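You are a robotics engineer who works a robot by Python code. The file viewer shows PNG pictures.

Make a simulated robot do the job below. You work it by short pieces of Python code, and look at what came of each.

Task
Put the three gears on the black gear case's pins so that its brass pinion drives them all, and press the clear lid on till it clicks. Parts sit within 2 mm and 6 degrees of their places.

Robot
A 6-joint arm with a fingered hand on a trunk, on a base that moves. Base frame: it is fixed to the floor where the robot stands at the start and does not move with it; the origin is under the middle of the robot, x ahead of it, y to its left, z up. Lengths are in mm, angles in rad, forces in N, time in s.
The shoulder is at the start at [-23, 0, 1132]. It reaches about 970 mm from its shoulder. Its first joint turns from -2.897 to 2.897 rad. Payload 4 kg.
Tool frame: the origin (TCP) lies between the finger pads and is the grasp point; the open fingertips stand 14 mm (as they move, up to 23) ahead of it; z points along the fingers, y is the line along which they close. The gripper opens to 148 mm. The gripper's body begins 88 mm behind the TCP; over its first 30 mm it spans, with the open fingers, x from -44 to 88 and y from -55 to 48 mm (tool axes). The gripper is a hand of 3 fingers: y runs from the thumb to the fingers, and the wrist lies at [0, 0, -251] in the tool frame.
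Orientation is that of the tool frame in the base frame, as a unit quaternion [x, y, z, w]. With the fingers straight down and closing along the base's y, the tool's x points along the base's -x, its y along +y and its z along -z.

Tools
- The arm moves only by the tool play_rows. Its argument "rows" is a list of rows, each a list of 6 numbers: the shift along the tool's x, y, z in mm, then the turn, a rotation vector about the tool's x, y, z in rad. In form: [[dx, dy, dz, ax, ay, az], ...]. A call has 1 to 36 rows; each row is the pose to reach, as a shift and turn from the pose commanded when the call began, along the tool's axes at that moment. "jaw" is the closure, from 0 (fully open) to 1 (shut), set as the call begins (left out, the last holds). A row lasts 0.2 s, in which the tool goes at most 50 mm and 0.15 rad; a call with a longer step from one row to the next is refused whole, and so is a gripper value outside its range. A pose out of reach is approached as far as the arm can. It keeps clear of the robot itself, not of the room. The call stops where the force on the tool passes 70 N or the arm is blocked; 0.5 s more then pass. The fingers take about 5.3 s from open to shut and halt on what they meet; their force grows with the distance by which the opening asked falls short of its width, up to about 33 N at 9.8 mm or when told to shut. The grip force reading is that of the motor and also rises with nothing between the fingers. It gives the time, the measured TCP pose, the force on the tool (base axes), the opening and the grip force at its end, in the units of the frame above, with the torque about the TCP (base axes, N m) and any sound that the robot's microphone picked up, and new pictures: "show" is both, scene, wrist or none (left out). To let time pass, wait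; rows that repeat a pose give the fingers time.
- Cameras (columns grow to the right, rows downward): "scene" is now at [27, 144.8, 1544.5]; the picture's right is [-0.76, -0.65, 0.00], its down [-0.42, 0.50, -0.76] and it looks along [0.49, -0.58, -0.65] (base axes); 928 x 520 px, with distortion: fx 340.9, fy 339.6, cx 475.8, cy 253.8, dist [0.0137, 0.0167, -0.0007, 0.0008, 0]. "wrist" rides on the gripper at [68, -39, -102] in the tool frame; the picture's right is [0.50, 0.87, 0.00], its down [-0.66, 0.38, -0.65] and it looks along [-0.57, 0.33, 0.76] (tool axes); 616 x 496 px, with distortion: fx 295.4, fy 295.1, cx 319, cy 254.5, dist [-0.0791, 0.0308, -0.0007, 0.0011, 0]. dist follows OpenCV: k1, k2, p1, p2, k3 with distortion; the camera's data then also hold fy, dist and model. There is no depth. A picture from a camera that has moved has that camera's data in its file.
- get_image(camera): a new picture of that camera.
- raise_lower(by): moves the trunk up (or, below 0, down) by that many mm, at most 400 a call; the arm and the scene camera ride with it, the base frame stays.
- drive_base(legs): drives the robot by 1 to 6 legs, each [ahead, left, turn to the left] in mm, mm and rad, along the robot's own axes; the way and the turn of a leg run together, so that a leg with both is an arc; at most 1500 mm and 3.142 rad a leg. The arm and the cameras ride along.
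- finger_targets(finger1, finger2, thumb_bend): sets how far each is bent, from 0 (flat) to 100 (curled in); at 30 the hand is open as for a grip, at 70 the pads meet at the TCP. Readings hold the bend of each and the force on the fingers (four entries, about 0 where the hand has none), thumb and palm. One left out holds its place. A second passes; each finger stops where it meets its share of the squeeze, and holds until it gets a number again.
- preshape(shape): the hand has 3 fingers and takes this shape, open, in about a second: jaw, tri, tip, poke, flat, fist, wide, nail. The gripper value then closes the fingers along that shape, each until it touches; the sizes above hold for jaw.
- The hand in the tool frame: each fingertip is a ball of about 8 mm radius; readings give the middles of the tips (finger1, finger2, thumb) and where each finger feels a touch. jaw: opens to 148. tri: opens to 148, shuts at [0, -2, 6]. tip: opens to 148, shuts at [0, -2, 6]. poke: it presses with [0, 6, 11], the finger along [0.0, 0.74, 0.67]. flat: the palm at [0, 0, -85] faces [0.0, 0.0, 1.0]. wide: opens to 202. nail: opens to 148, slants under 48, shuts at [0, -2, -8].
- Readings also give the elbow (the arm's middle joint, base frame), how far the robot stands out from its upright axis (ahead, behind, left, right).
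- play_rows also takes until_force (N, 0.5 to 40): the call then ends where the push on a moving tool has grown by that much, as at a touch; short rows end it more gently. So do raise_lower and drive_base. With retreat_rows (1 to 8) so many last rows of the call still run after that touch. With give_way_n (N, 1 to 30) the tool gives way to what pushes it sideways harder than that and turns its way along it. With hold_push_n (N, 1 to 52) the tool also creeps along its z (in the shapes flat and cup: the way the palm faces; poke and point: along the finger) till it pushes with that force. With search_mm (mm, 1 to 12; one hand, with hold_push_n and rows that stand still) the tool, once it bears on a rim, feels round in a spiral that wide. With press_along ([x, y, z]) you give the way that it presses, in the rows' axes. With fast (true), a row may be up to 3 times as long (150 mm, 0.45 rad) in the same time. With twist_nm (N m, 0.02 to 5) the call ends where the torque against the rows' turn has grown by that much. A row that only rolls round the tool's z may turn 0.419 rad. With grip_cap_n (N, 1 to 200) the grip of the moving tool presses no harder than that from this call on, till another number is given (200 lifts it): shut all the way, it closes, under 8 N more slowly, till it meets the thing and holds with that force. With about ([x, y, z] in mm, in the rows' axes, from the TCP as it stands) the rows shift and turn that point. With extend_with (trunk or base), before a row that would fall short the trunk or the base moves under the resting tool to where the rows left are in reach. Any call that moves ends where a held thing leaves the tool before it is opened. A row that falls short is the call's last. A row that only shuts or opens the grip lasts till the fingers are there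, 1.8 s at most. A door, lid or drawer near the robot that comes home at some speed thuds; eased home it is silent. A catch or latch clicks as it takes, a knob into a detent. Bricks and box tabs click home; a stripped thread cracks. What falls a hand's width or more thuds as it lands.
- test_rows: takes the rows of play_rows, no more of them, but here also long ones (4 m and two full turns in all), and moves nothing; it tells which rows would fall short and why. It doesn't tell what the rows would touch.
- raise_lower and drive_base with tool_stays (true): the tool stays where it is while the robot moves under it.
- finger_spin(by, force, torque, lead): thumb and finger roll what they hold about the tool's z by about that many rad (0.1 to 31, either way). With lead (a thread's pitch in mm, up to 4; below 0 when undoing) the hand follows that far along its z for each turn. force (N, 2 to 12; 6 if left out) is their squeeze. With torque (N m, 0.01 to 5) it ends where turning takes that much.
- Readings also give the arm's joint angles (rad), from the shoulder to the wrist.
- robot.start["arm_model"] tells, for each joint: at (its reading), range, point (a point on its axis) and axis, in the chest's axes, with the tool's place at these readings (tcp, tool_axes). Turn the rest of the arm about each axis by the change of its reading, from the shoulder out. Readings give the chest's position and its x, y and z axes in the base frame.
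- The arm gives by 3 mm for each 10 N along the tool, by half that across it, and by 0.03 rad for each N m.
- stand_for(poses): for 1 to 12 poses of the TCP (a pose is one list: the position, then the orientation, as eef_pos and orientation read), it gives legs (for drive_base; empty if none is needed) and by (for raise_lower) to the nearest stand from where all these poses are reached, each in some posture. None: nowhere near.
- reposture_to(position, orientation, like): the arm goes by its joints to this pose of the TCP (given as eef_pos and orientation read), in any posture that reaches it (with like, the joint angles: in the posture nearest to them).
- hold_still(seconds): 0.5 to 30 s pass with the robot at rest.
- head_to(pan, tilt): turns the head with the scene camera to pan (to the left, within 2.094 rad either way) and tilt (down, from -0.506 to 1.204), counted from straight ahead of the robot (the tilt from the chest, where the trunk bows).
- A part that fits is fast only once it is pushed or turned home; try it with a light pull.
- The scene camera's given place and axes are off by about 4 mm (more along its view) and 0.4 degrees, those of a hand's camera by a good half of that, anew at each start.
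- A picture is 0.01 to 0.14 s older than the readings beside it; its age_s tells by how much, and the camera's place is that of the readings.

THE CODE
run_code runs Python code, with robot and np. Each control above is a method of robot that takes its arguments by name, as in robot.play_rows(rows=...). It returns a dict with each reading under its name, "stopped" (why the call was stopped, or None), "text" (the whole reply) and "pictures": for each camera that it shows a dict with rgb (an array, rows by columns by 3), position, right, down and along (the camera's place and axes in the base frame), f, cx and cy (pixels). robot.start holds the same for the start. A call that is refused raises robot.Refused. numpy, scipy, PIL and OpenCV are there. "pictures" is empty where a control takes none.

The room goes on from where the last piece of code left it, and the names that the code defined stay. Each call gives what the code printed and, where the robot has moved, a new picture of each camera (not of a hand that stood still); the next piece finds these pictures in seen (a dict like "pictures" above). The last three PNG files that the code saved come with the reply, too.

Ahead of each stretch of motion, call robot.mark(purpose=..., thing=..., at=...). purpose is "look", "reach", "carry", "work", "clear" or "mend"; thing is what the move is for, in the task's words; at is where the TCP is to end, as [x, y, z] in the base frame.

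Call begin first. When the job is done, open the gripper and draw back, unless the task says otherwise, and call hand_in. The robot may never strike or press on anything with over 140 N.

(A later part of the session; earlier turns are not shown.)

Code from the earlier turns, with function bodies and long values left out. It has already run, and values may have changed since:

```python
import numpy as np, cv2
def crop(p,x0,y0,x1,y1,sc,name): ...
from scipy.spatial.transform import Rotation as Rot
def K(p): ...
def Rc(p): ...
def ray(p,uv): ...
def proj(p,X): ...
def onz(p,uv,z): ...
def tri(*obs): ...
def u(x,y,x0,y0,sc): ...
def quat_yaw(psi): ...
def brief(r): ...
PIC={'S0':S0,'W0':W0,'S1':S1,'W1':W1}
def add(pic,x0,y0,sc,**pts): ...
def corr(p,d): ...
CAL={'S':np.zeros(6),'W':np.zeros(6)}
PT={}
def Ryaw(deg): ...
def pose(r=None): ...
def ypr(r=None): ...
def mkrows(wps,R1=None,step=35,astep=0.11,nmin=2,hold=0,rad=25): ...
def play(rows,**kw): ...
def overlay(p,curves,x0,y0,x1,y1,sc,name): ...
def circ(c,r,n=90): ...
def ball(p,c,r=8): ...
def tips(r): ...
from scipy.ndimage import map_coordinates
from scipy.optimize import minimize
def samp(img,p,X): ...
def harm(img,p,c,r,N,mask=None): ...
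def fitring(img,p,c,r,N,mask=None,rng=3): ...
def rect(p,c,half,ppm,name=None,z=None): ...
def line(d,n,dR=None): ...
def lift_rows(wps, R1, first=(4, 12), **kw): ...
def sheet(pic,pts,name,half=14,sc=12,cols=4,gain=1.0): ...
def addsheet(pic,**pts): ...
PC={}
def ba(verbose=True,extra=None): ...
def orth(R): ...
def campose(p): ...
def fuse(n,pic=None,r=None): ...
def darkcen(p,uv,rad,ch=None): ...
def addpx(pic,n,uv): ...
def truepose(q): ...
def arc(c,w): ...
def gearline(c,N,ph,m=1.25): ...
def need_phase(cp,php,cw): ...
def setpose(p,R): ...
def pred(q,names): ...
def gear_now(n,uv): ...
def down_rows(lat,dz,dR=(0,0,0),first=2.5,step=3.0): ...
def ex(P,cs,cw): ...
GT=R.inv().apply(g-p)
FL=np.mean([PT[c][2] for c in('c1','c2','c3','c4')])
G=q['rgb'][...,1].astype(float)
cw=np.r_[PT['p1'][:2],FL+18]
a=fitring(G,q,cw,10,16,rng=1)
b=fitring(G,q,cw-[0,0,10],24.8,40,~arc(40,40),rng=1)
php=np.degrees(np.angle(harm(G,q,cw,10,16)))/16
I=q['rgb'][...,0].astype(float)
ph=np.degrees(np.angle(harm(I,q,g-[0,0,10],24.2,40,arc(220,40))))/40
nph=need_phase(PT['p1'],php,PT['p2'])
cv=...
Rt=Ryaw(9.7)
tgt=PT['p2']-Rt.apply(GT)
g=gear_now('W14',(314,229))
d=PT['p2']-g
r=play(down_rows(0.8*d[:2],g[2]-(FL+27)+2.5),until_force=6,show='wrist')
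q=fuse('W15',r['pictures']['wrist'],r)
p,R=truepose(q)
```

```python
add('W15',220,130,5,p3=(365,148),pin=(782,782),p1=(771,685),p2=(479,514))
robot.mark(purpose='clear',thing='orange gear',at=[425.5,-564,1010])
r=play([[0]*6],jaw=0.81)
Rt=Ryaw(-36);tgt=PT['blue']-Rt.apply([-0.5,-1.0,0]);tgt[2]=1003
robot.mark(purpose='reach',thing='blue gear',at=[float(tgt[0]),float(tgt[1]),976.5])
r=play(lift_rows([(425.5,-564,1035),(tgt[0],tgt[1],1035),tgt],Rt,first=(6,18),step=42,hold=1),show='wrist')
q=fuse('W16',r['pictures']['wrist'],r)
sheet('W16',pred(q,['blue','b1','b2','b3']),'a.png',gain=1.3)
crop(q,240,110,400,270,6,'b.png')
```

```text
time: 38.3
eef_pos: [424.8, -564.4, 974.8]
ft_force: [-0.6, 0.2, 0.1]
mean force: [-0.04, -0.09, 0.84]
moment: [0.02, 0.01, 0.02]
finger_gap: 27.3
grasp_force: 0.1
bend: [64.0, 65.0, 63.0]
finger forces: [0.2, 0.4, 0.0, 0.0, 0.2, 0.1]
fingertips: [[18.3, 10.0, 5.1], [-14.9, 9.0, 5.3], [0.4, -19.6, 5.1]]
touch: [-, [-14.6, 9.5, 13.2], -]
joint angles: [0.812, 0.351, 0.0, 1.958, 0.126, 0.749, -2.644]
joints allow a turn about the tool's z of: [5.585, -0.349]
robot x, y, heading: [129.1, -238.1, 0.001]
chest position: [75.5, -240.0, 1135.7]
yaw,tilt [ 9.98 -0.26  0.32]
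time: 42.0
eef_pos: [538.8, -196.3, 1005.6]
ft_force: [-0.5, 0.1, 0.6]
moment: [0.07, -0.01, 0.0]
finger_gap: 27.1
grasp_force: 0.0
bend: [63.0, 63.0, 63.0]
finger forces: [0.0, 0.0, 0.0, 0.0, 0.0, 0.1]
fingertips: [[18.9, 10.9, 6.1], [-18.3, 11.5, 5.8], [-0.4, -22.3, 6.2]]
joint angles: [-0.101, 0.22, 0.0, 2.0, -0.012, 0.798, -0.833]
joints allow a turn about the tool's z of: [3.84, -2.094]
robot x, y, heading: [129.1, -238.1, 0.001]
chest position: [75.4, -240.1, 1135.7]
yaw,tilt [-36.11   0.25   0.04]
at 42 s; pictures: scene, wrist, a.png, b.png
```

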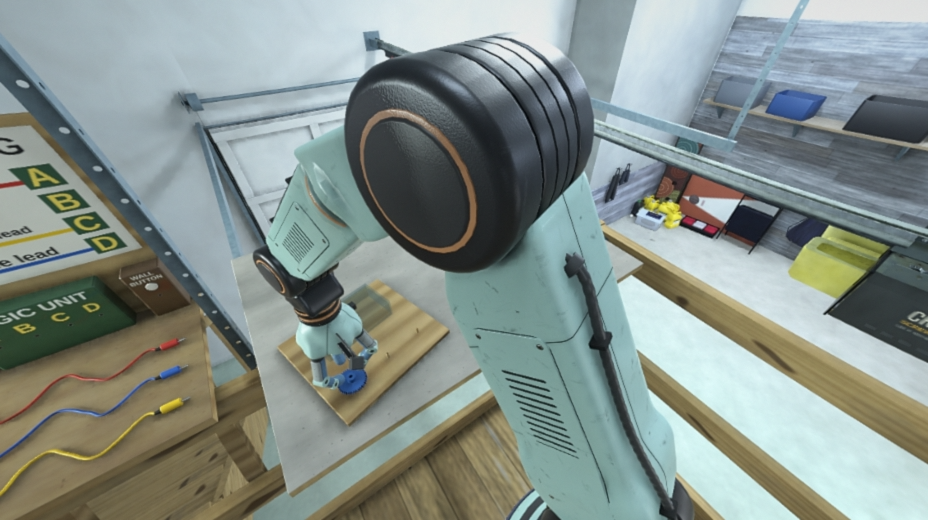

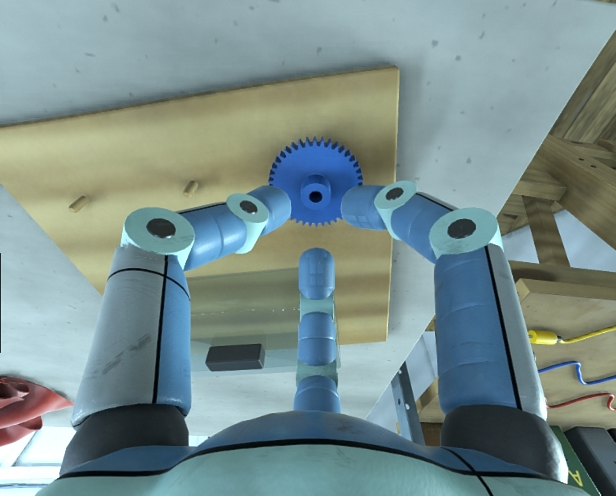

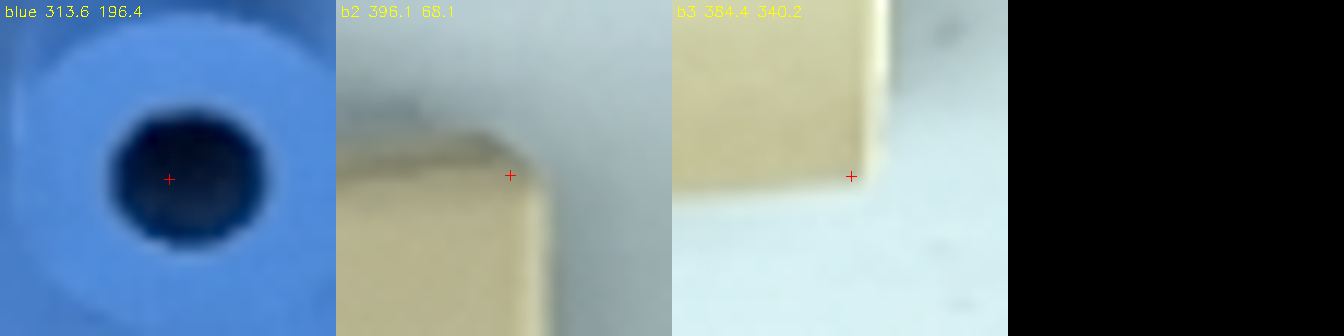

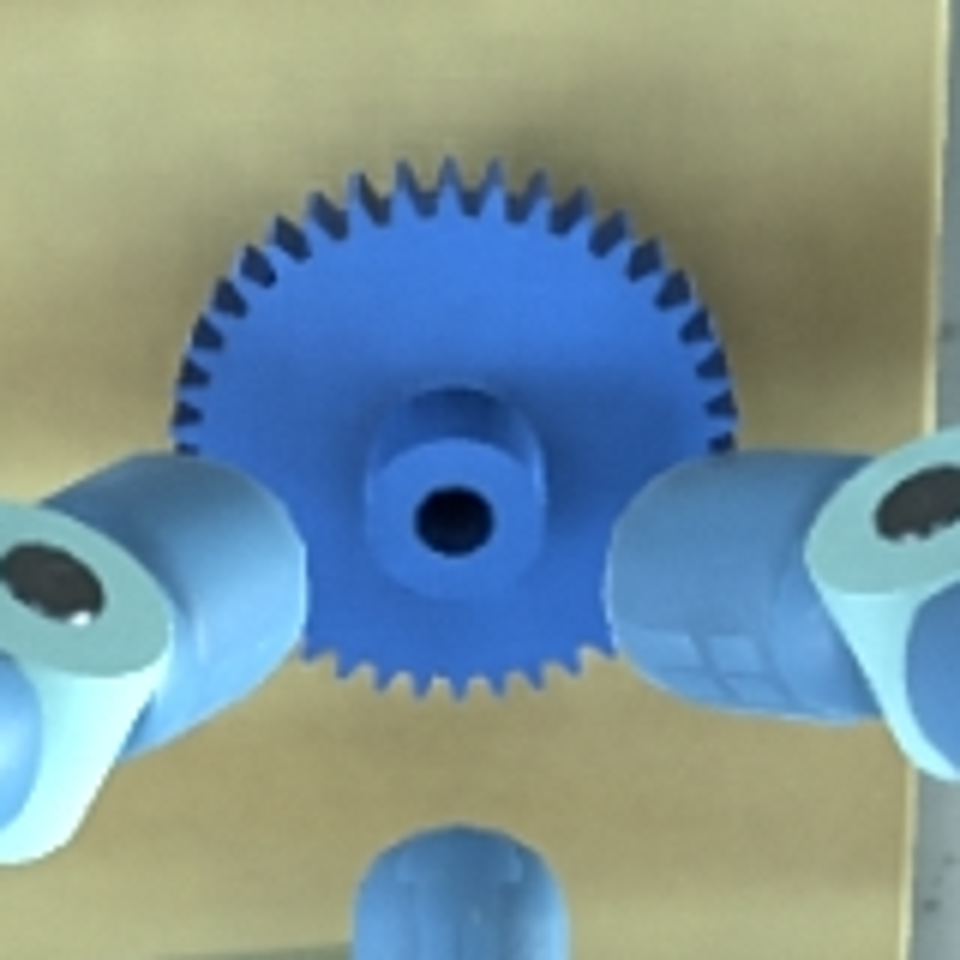

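```python
addsheet('W16',blue=(188,178),b2=(545,160),b3=(875,189))
sol=ba(False,extra=ex);print(PT['blue'])
p,R=truepose(PC['W16']);setpose(p,R)
tgt=PT['blue']-R.apply([-0.6,-1.0,0]);tgt[2]=PT['blue'][2]+4.3;print(p,tgt)
robot.mark(purpose='reach',thing='blue gear',at=[float(v) for v in tgt])
d=tgt-p
r=play(down_rows(d[:2],-d[2],first=8,step=4),until_force=2.5,show='wrist')
q=fuse('W17',r['pictures']['wrist'],r);p,R=truepose(q)
c,sz=darkcen(q,proj(q,PT['blue'])[0],11,2);g=onz(q,c,PT['blue'][2]);off=R.inv().apply(g-p);print(c,sz,p,off)
if abs(off[2]-4.4)<1.4 and np.hypot(off[0]+.6,off[1]+1.0)<2:
    r=play([[0,0,float(max(0,off[2]-4.2)),0,0,0]]*4,jaw=1.0,grip_cap_n=18,show='wrist')
    q=fuse('W18',r['pictures']['wrist'],r)
crop(q,240,145,400,305,6,'a.png')
```

```text
calS [ 2.25 -0.26 -3.93] [0.19 0.01 0.16] calW [ 0.37  1.36 -1.32] [0.18 0.18 0.29] sdW [0.42 0.69 0.76] [0.07 0.06 0.07] rms px 0.19703921655142878
[ 539.33 -197.49  971.97]
[ 540.01 -196.68 1005.01] [ 539.43 -196.33  976.27]
time: 44.0
eef_pos: [539.0, -197.0, 977.2]
ft_force: [-0.1, -0.6, -0.3]
moment: [0.0, 0.01, -0.01]
finger_gap: 27.1
grasp_force: 0.0
bend: [63.0, 63.0, 63.0]
finger forces: [0.0, 0.1, 0.0, 0.0, 0.1, 0.0]
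fingertips: [[18.9, 10.9, 6.1], [-18.3, 11.5, 5.8], [-0.4, -22.3, 6.2]]
joint angles: [-0.101, 0.271, 0.0, 2.026, -0.012, 0.721, -0.834]
joints allow a turn about the tool's z of: [3.84, -2.094]
robot x, y, heading: [129.1, -238.1, 0.001]
chest position: [75.5, -240.1, 1135.7]
yaw,tilt [-36.11   0.25   0.04]
[314.99 228.12] [11.91 14.7 ] [ 539.4  -196.4   976.67] [-0.18 -1.04  4.7 ]
time: 45.8
eef_pos: [539.2, -197.4, 976.7]
ft_force: [-0.9, -0.7, 0.6]
mean force: [-0.99, -0.97, 0.63]
moment: [-0.05, 0.02, -0.02]
finger_gap: 12.0
grasp_force: 17.9
bend: [67.0, 68.0, 67.0]
finger forces: [15.9, 16.1, 0.0, 0.1, 17.8, 0.0]
fingertips: [[12.2, 6.0, 4.9], [-10.1, 5.9, 5.5], [0.2, -12.8, 5.3]]
touch: [[6.8, 5.1, 6.1], [-5.9, 4.2, 5.4], [0.2, -7.7, 6.4]]
joint angles: [-0.101, 0.272, 0.0, 2.025, -0.014, 0.719, -0.833]
joints allow a turn about the tool's z of: [3.84, -2.094]
robot x, y, heading: [129.1, -238.1, 0.001]
chest position: [75.4, -240.2, 1135.7]
yaw,tilt [-36.11   0.25   0.04]
at 46 s; pictures: scene, wrist, a.png
```

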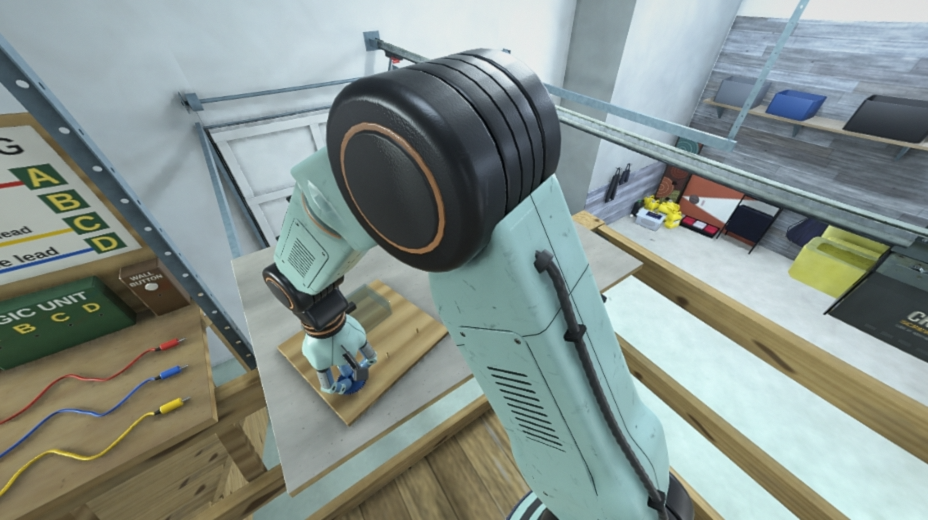

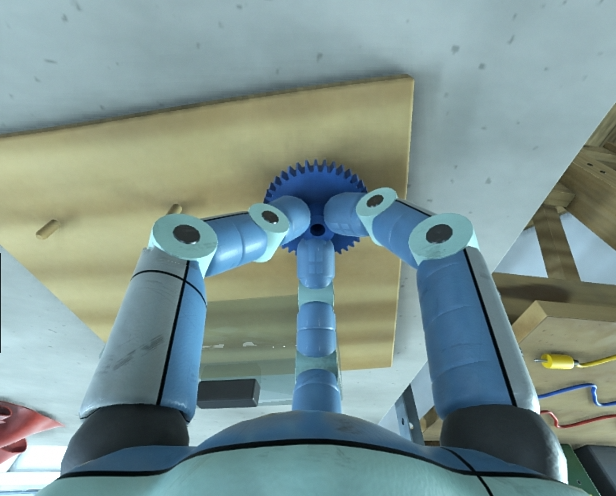

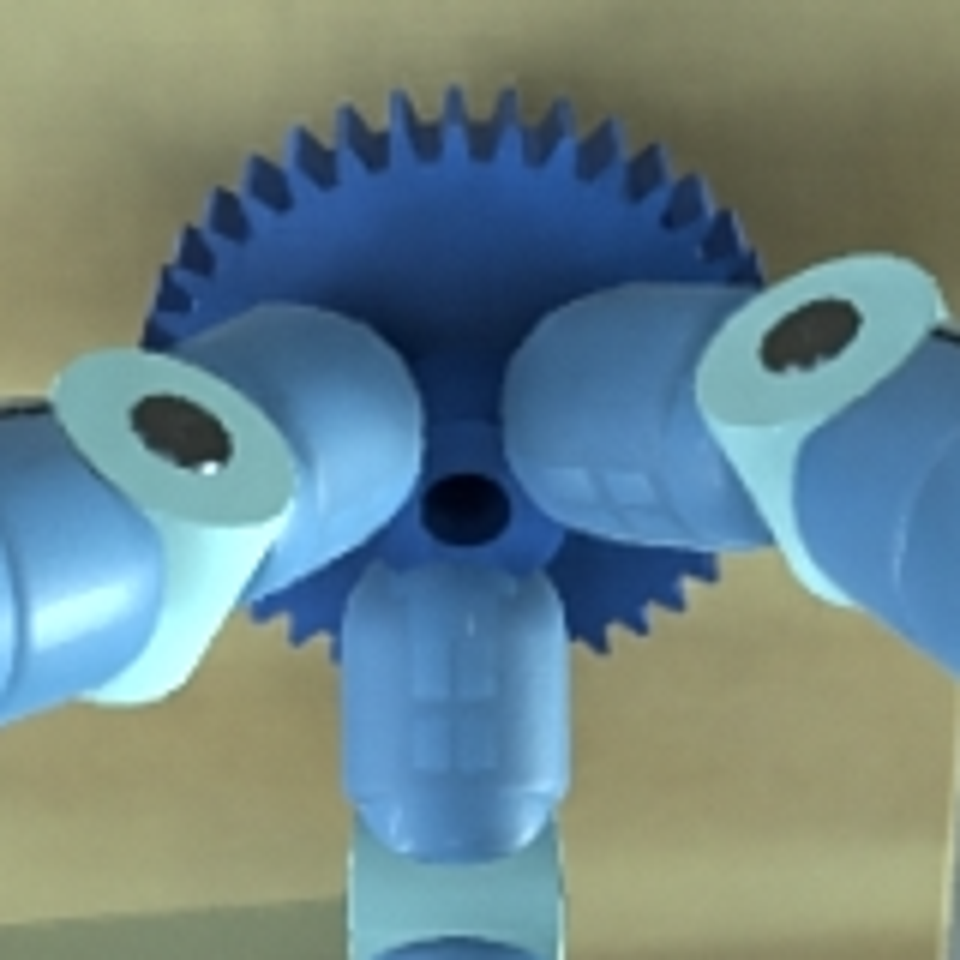

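```python
q=corr(PIC['W18'],CAL['W']);p,R=truepose(q);setpose(p,R)
c,sz=darkcen(q,(317,229),9,2);g=onz(q,c,PT['blue'][2]);GT=R.inv().apply(g-p);print(c,sz,GT)
robot.mark(purpose='carry',thing='blue gear',at=[405.3,-592.6,984])
r=play(lift_rows([(p[0],p[1],1048),(448,-575,1045)],Ryaw(-36),first=(3,10,20,30),step=42,hold=1),show='wrist')
q=fuse('W19',r['pictures']['wrist'],r)
sheet('W19',pred(q,['p1','p2','p3','pin','c1','c2','c3','c4']),'a.png',gain=1.3)
crop(q,240,70,420,260,6,'b.png')
```

```text
[317.11 229.21] [12.26 14.37] [ 0.09 -0.1   4.18]
time: 50.1
eef_pos: [447.0, -576.0, 1044.2]
ft_force: [-0.3, 0.2, 0.3]
moment: [0.02, 0.03, -0.01]
finger_gap: 11.9
grasp_force: 18.0
bend: [68.0, 68.0, 67.0]
finger forces: [17.6, 17.6, 0.0, 0.1, 15.8, 0.0]
fingertips: [[11.7, 6.6, 4.4], [-10.1, 5.9, 5.5], [0.2, -12.8, 5.3]]
touch: [[7.1, 5.8, 5.6], [-7.3, 4.3, 5.9], [-0.6, -6.7, 5.4]]
joint angles: [0.812, 0.293, 0.0, 1.808, 0.117, 0.953, -1.819]
joints allow a turn about the tool's z of: [4.712, -1.047]
robot x, y, heading: [129.1, -238.1, 0.001]
chest position: [75.5, -240.1, 1135.7]
yaw,tilt [-36.11   0.18  -0.18]
at 50 s; pictures: scene, wrist, a.png, b.png
```

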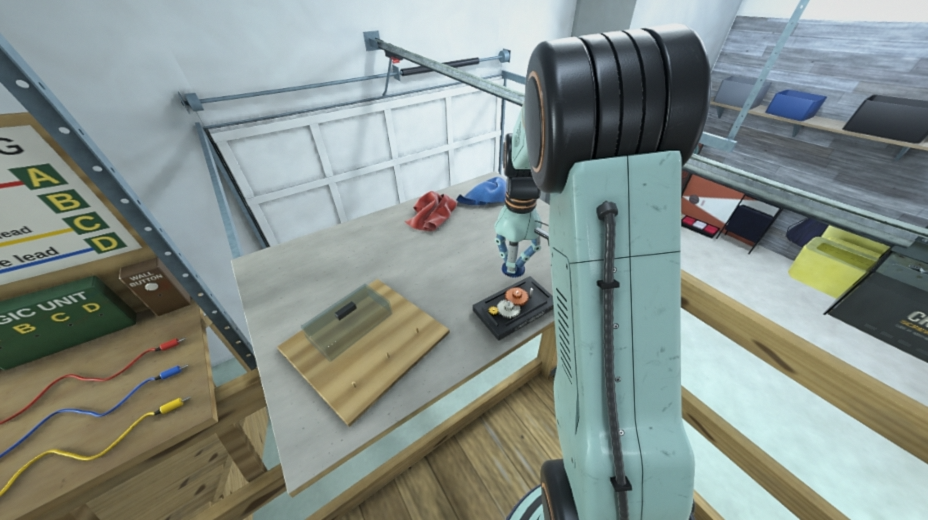

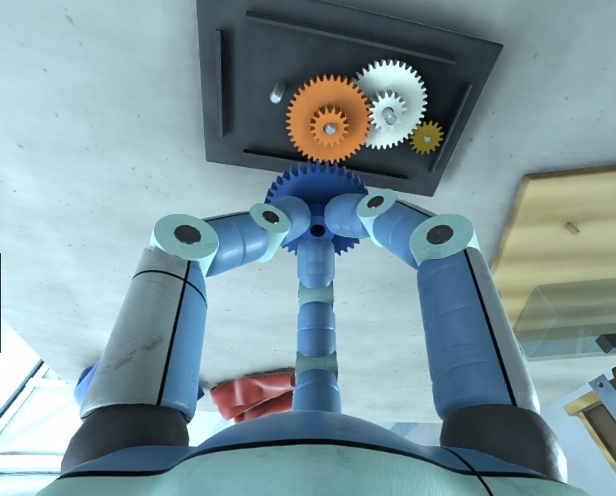

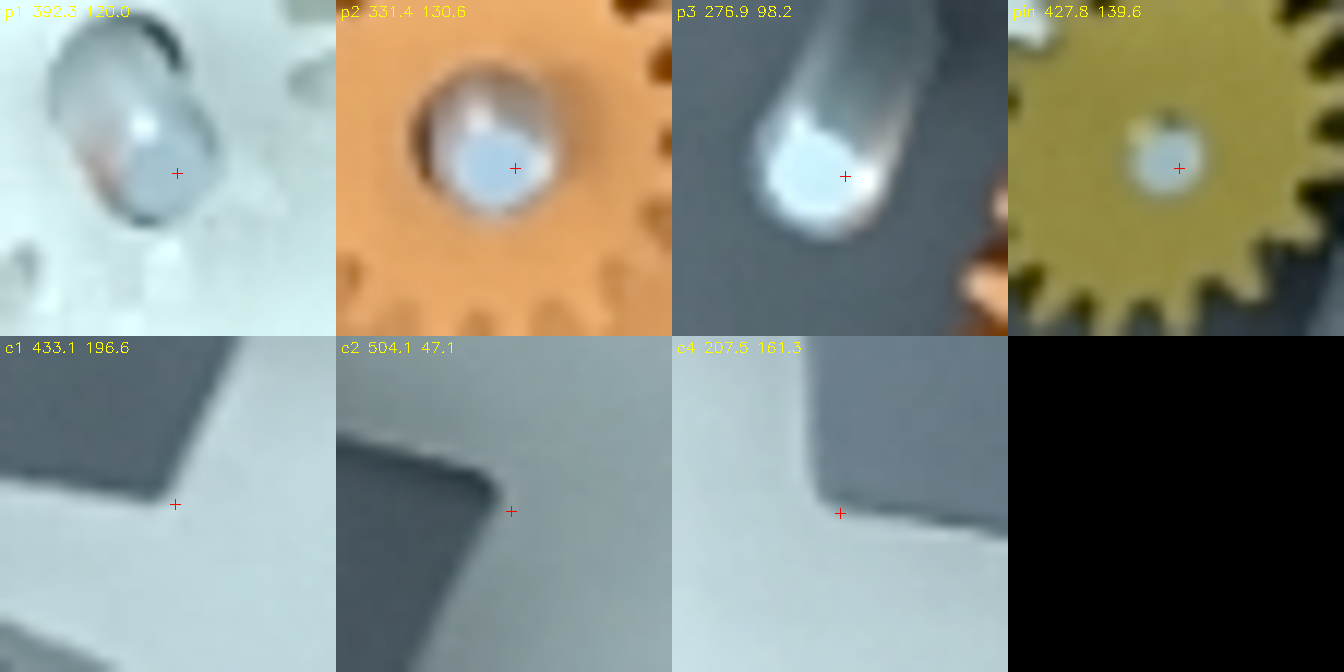

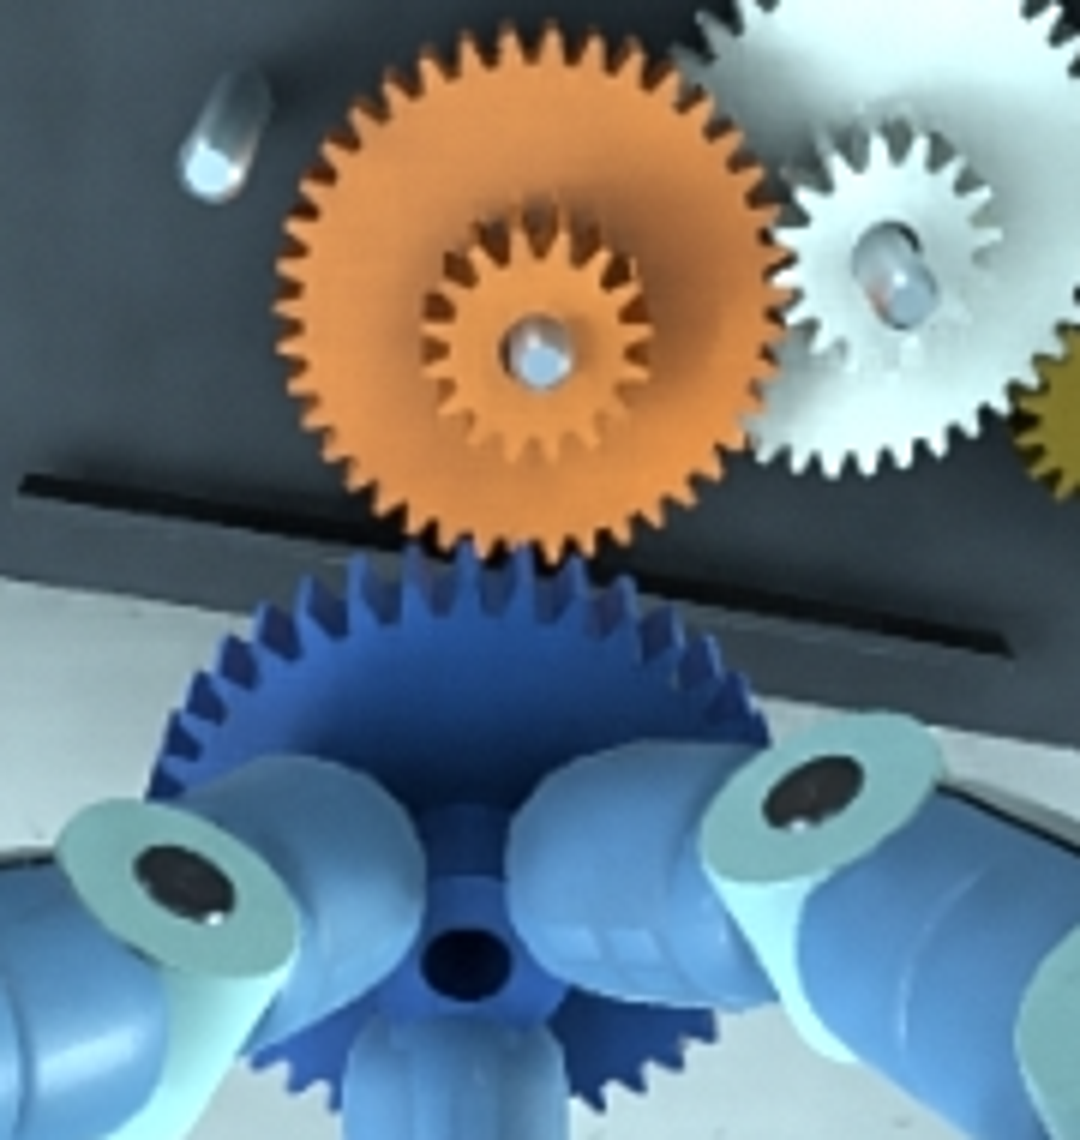

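```python
addsheet('W19',p1=(157,162),p2=(493,160),p3=(822,172),pin=(1167,160),c1=(161,504),c2=(502,491),c4=(818,503))
sol=ba(False,extra=ex)
from scipy.ndimage import gaussian_filter
def gear_edges(N=40,m=1.25):
    r=N*m/2;P=[];Nn=[];A=[];T=[]
    prof=[(r-1.25*m,-np.pi*m/2*(r-1.25*m)/r),(r-1.25*m,-1.05*m),(r,-.70*m),(r+m,-.28*m),(r+m,.28*m),(r,.70*m),(r-1.25*m,1.05*m),(r-1.25*m,np.pi*m/2*(r-1.25*m)/r)]
    for k in range(N):
        a=2*np.pi*k/N;M=np.array([[np.cos(a),-np.sin(a)],[np.sin(a),np.cos(a)]])
        for j,(p0,p1) in enumerate(zip(prof,prof[1:])):
            p0,p1=np.array(p0),np.array(p1);t=(p1-p0)/np.linalg.norm(p1-p0)
            for f in((.25,.75) if j not in(0,6) else (.5,)):
                P.append([*(M@(p0+f*(p1-p0))),0]);Nn.append([*(M@[t[1],-t[0]]),0]);A.append(np.degrees(a));T.append(j)
    return np.array(P),np.array(Nn),np.array(A),np.array(T)
GE=gear_edges()
def fitgear(q,g,ph,camang,hub=None,name=None):
    img=np.stack([gaussian_filter(np.sqrt(q['rgb'][...,c].astype(float)),.5) for c in range(3)],-1)
    P,Nn,A,T=GE;rel=np.abs((A+ph-camang+180)%360-180)
    top=(rel<50)|((rel>122)&(rel<148));bot=(rel<45)&(T==3)
    h=circ([0,0,0],3.35,80);Ps=[P[top]-[0,0,10],P[bot]-[0,0,18],h];Ns=[Nn[top],Nn[bot],h/3.35]
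    if hub:
        t=np.radians(camang-ph+np.linspace(-18,18,10));e=np.c_[np.cos(t),np.sin(t),0*t];Ps.append(e*hub);Ns.append(e)
    Ps=np.vstack(Ps);Ns=np.vstack(Ns)
    def tf(x,X): return (Rot.from_rotvec(np.radians([x[3]*3,x[4]*3,0]))*Rot.from_euler('z',ph+x[5]*2,degrees=True)).apply(X)+g+x[:3]
    def cost(x):
        ua=proj(q,tf(x,Ps+.35*Ns));ub=proj(q,tf(x,Ps-.35*Ns))
        d=np.stack([map_coordinates(img[...,c],ua.T[::-1],order=1)-map_coordinates(img[...,c],ub.T[::-1],order=1) for c in range(3)],-1)
        return -np.mean(np.sqrt(np.linalg.norm(d,axis=1)+.2))+0.002*x[2]**2
    rs=np.random.RandomState(0);out=[]
    for i in range(8):
        x0=rs.randn(6)*.25*(i>0);m=minimize(cost,x0,method='Nelder-Mead',options=dict(initial_simplex=x0+np.vstack([np.zeros(6),.3*np.eye(6)]),xatol=.01,fatol=1e-5,maxfev=700));out.append((m.fun,m.x))
    out.sort(key=lambda o:o[0])
    for f,x in out[:4]: print(round(f,4),x*[1,1,1,3,3,2])
    x=out[0][1]
    if name: overlay(dict(q,rgb=(255*(q['rgb']/255.)**.7).astype(np.uint8)),[(tf(x,Ps),(255,255,0))],255,150,375,265,9,name)
    return tf(x,np.zeros((1,3)))[0],x[3:5]*3,ph+x[5]*2
res={}
for n,nm in(('W18','a.png'),('W19','b.png')):
    q=PC.get(n) or corr(PIC[n],CAL['W']);p,R=truepose(q);c,sz=darkcen(q,(317,229),9,2);g=onz(q,c,(p+R.apply(GT))[2])
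    ph=np.degrees(np.angle(harm(q['rgb'][...,2].astype(float),q,g-[0,0,10],24.2,40,arc(174,40))))/40
    res[n]=fitgear(q,g,ph,174,8,nm);print(n,g,ph,res[n])
```

```text
calS [ 2.29 -0.13 -4.34] [0.19 0.01 0.18] calW [ 0.51  1.23 -1.41] [0.15 0.17 0.31] sdW [0.41 0.69 0.76] [0.07 0.06 0.06] rms px 0.1992831437149181
-1.7599 [ 0.52 -0.04 -0.41 -0.69  0.56 -0.29]
-1.7599 [ 0.52 -0.04 -0.41 -0.69  0.57 -0.3 ]
-1.7599 [ 0.52 -0.04 -0.41 -0.7   0.57 -0.3 ]
-1.7599 [ 0.52 -0.05 -0.41 -0.67  0.56 -0.29]
W18 [ 539.33 -196.46  971.97] 4.181733299826575 (array([ 539.85, -196.5 ,  971.56]), array([-0.69,  0.56]), np.float64(3.888238167907386))
-1.9001 [0.04 0.05 0.19 0.38 0.45 0.26]
-1.9001 [0.03 0.05 0.2  0.39 0.45 0.26]
-1.9001 [0.04 0.04 0.2  0.38 0.45 0.27]
-1.9001 [0.04 0.04 0.18 0.39 0.44 0.27]
W19 [ 448.23 -574.6  1039.67] 2.30037981735506 (array([ 448.26, -574.56, 1039.87]), array([0.38, 0.45]), np.float64(2.563670648117654))
at 50 s; pictures: a.png, b.png
```

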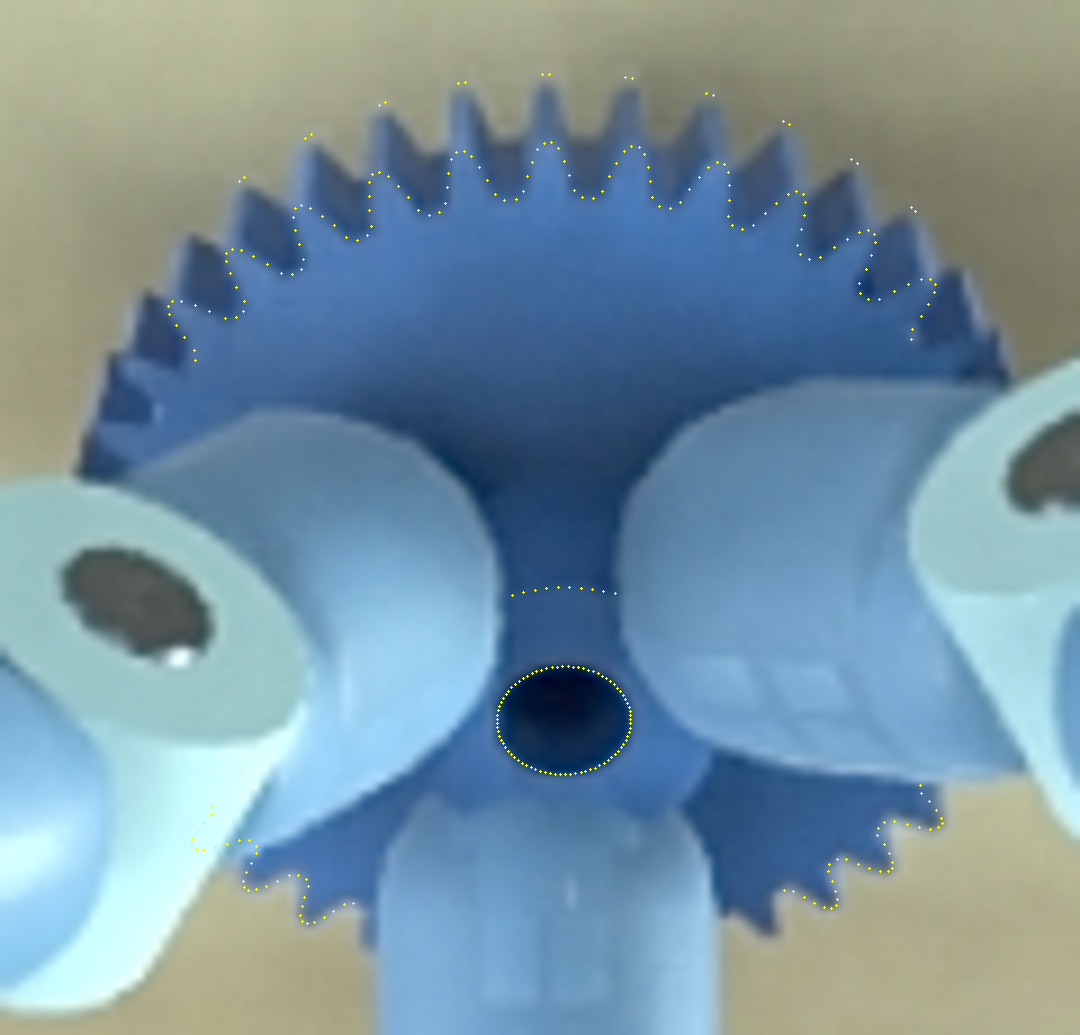

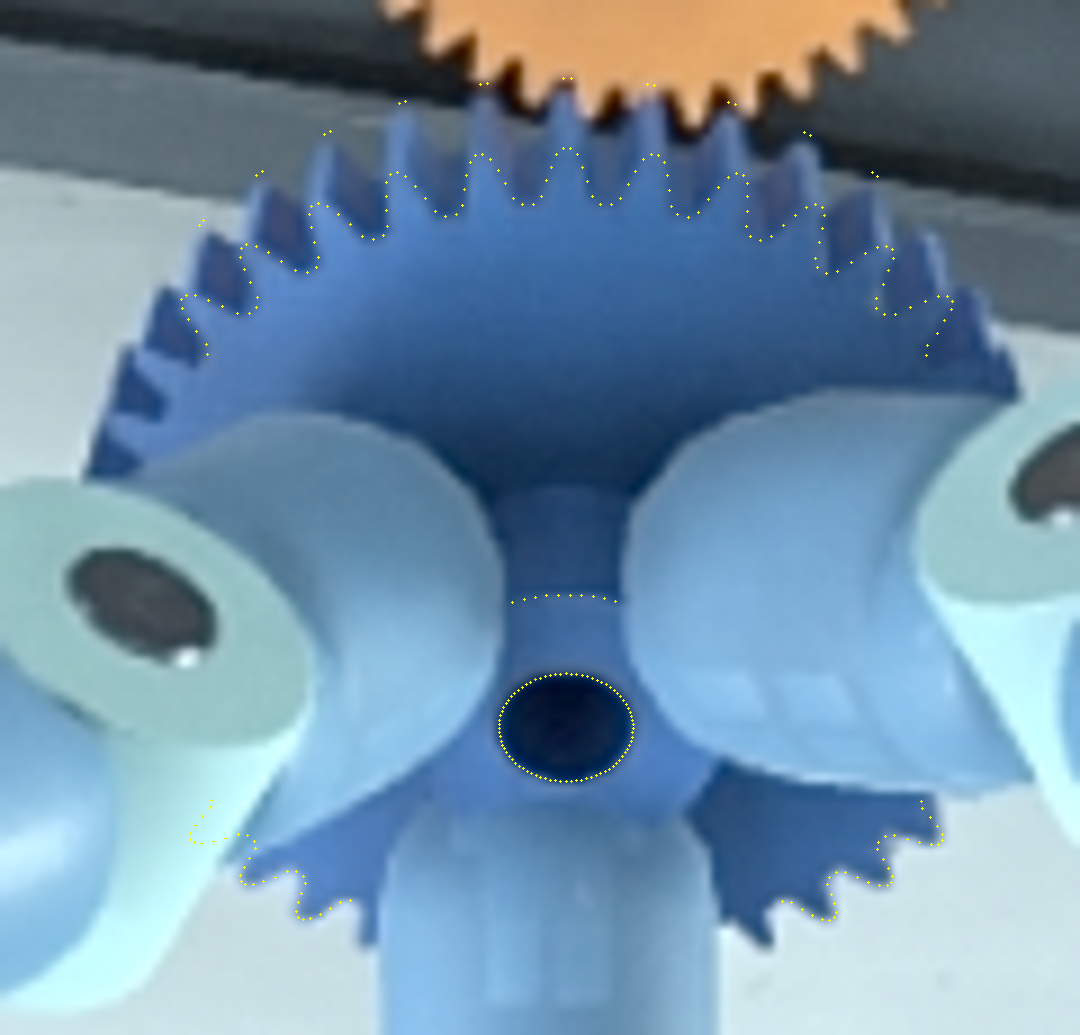

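```python
q=PC['W19'];p,R=truepose(q);g,tl,ph=res['W19'];GT=R.inv().apply(g-p)
FL=np.mean([PT[c][2] for c in('c1','c2','c3','c4')])
I=q['rgb'][...,0].astype(float);co=np.r_[PT['p2'][:2],FL+27]
a=fitring(I,q,co,10,16,rng=1);print(co,a,fitring(I-q['rgb'][...,2],q,co-[0,0,10],24.8,40,rng=1))
nph=need_phase(a[0],a[2],PT['p3']);dy=(nph-ph+4.5)%9-4.5;print(nph,ph,dy)
setpose(p,R)
Rt=Ryaw(ypr()[0]+dy);tgt=PT['p3']-Rt.apply(GT)+[.2,-.1,0];tgt[2]=1020;print(tgt)
robot.mark(purpose='carry',thing='blue gear',at=[float(tgt[0]),float(tgt[1]),984])
r=play(mkrows([tgt+[1.5,.7,10],tgt],Rt,step=16,hold=1),show='wrist')
q=fuse('W20',r['pictures']['wrist'],r)
sheet('W20',pred(q,['p1','p2','p3','pin','c1','c2','c3','c4']),'a.png',gain=1.3)
p,R=truepose(q);print(p+R.apply(GT)-PT['p3'])
```

```text
[ 426.09 -564.72  970.58] (array([ 425.99, -565.04,  970.58]), np.float64(22.8), np.float64(4.15)) (array([ 425.79, -565.03,  960.58]), np.float64(15.1), np.float64(-0.24))
-3.5939037507185247 2.563670648117654 2.8424256011638214
[ 405.29 -592.91 1020.  ]
time: 51.7
eef_pos: [405.6, -592.1, 1021.5]
ft_force: [0.3, -0.4, 0.0]
moment: [0.0, 0.04, 0.01]
finger_gap: 12.0
grasp_force: 17.6
bend: [68.0, 68.0, 67.0]
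finger forces: [17.7, 17.5, 0.1, 0.0, 15.7, 0.0]
fingertips: [[11.7, 6.6, 4.4], [-10.1, 5.9, 5.5], [0.2, -12.8, 5.3]]
touch: [[6.3, 4.9, 4.6], [-6.6, 4.4, 5.6], [0.0, -7.3, 4.6]]
joint angles: [0.899, 0.302, 0.0, 1.888, 0.126, 0.88, -1.969]
joints allow a turn about the tool's z of: [4.887, -1.047]
robot x, y, heading: [129.1, -238.1, 0.001]
chest position: [75.5, -240.0, 1135.7]
yaw,tilt [-33.1    0.03   0.11]
[-0.08  1.06 43.57]
at 52 s; pictures: scene, wrist, a.png
```

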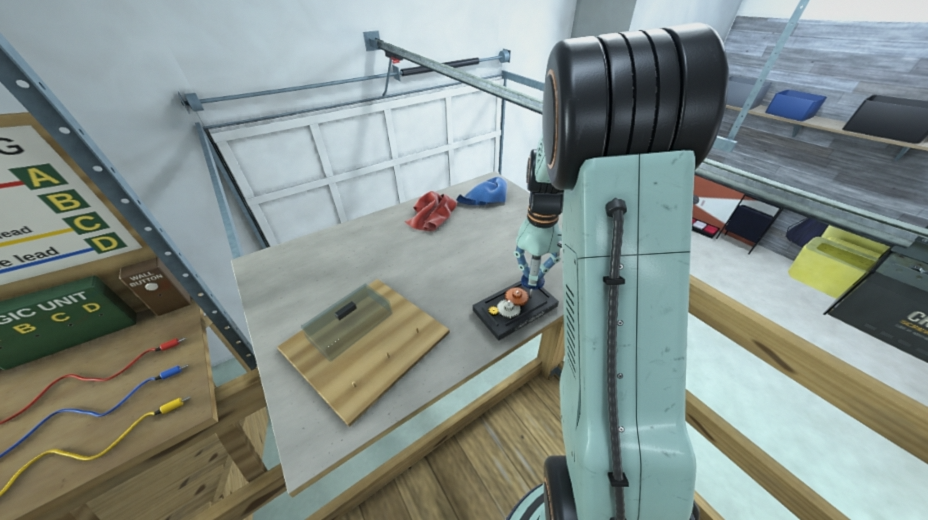

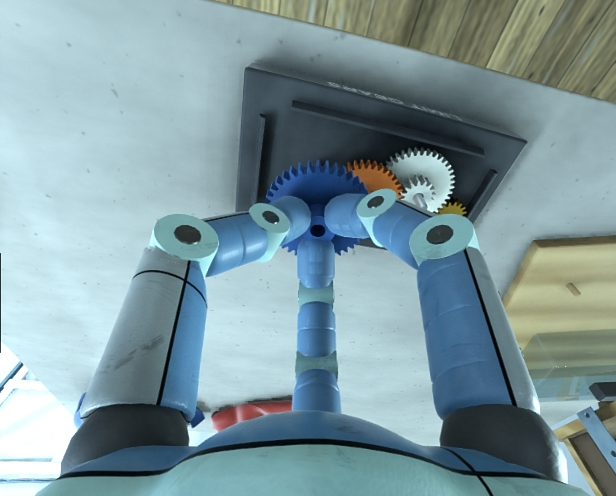

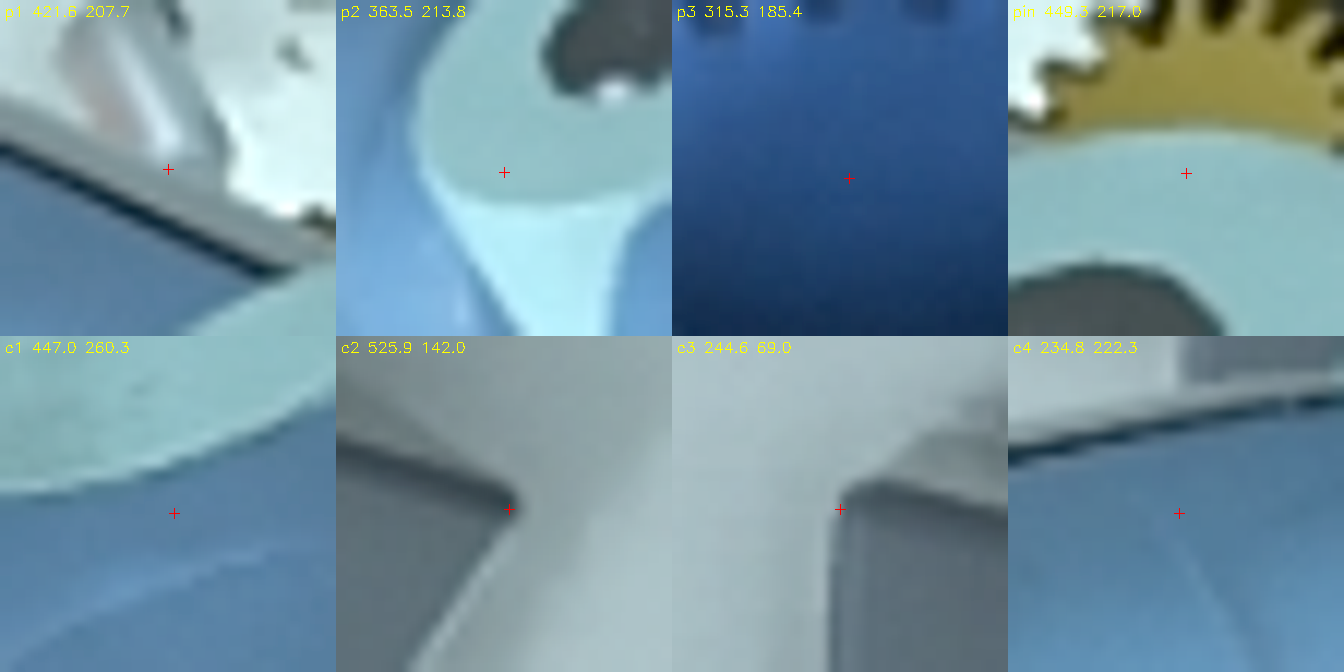

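```python
addsheet('W20',c2=(526,505),c3=(840,499))
sol=ba(False,extra=ex)
q=PC['W20'];p,R=truepose(q);c,sz=darkcen(q,(317,230),9,2);g=onz(q,c,(p+R.apply(GT))[2]);d=PT['p3']-(g+[-.3,.2,0]);print(c,g,d)
assert np.hypot(*d[:2])<2.5
r=play(down_rows(0.9*d[:2],g[2]-(FL+36)+2.5),until_force=6,show='wrist')
q=fuse('W21',r['pictures']['wrist'],r)
crop(q,240,130,500,310,5,'a.png')
p,R=truepose(q);print(p,p+R.apply(GT)-np.r_[PT['p3'][:2],FL+36])
```

```text
calS [ 2.14 -0.15 -4.37] [0.19 0.02 0.18] calW [ 0.59  1.27 -1.35] [0.15 0.15 0.3 ] sdW [0.41 0.69 0.76] [0.07 0.06 0.06] rms px 0.19753105358957765
[317.24 230.11] [ 405.57 -591.81 1016.53] [  0.11  -0.98 -43.03]
time: 55.3
eef_pos: [404.1, -594.1, 983.8]
ft_force: [0.2, -0.6, 0.3]
moment: [0.01, 0.02, 0.0]
finger_gap: 12.0
grasp_force: 17.6
bend: [67.0, 68.0, 67.0]
finger forces: [19.2, 18.4, 0.0, 0.1, 15.2, 0.0]
fingertips: [[11.7, 6.6, 4.4], [-10.8, 7.4, 5.6], [0.2, -12.8, 5.3]]
touch: [[7.2, 7.0, 5.7], [-7.3, 4.8, 5.0], [0.1, -6.4, 5.6]]
joint angles: [0.894, 0.363, 0.0, 1.916, 0.136, 0.792, -1.977]
joints allow a turn about the tool's z of: [4.887, -1.047]
robot x, y, heading: [129.1, -238.1, 0.001]
chest position: [75.4, -240.0, 1135.7]
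stopped in row 15: the force on the tool changed by as much as was asked; the commanded pose now lies on the row's line, as far along as the tool got
yaw,tilt [-33.1    0.03   0.11]
[ 404.5  -593.95  983.88] [-0.59 -1.2   0.3 ]
at 55 s; pictures: scene, wrist, a.png
```

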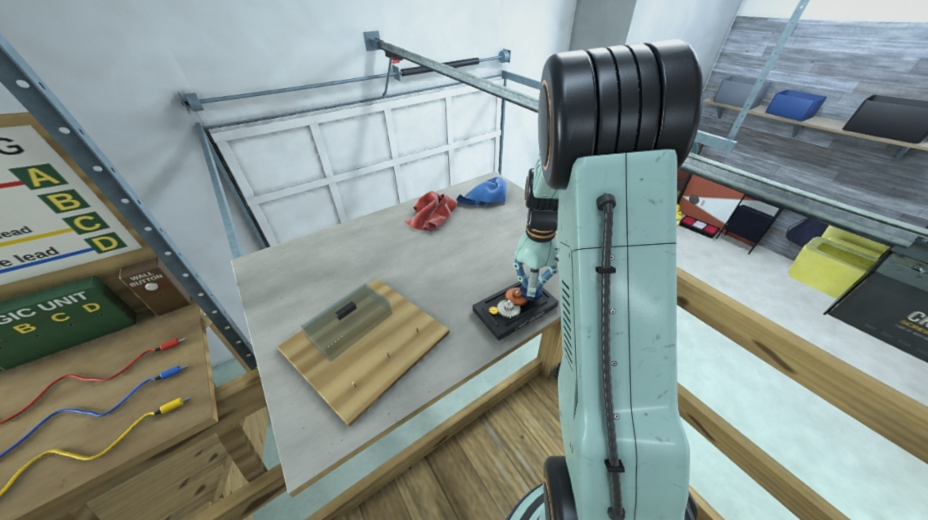

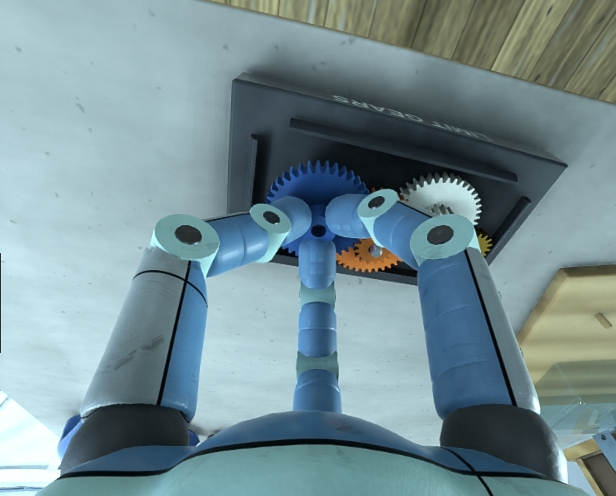

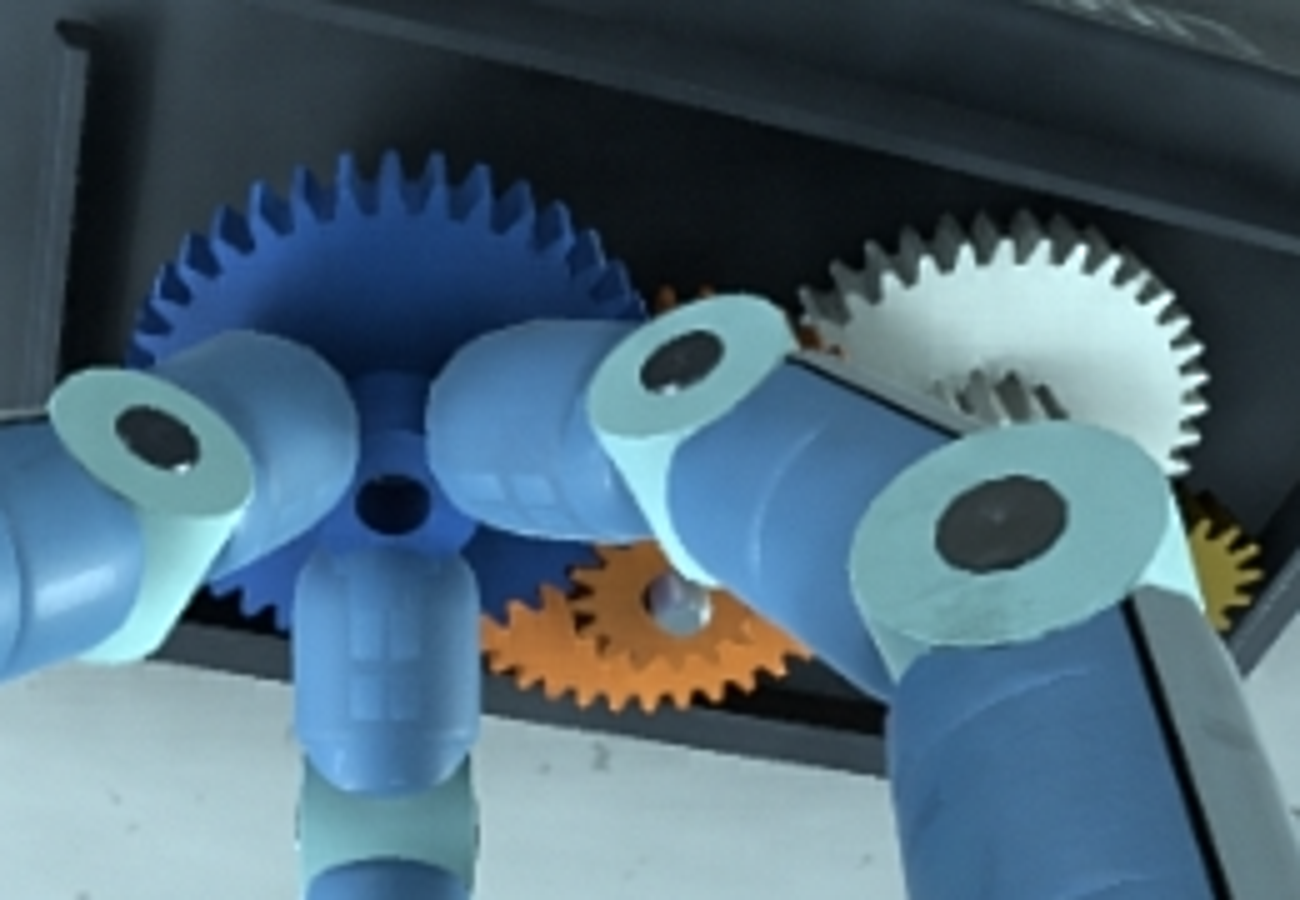

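```python
crop(PIC['W2'],245,220,455,370,6,'a.png')
crop(PIC['W10'],180,245,410,410,6,'b.png')
crop(PIC['W16'],180,255,360,390,7,'c.png')
```

```text
at 55 s; pictures: a.png, b.png, c.png
```

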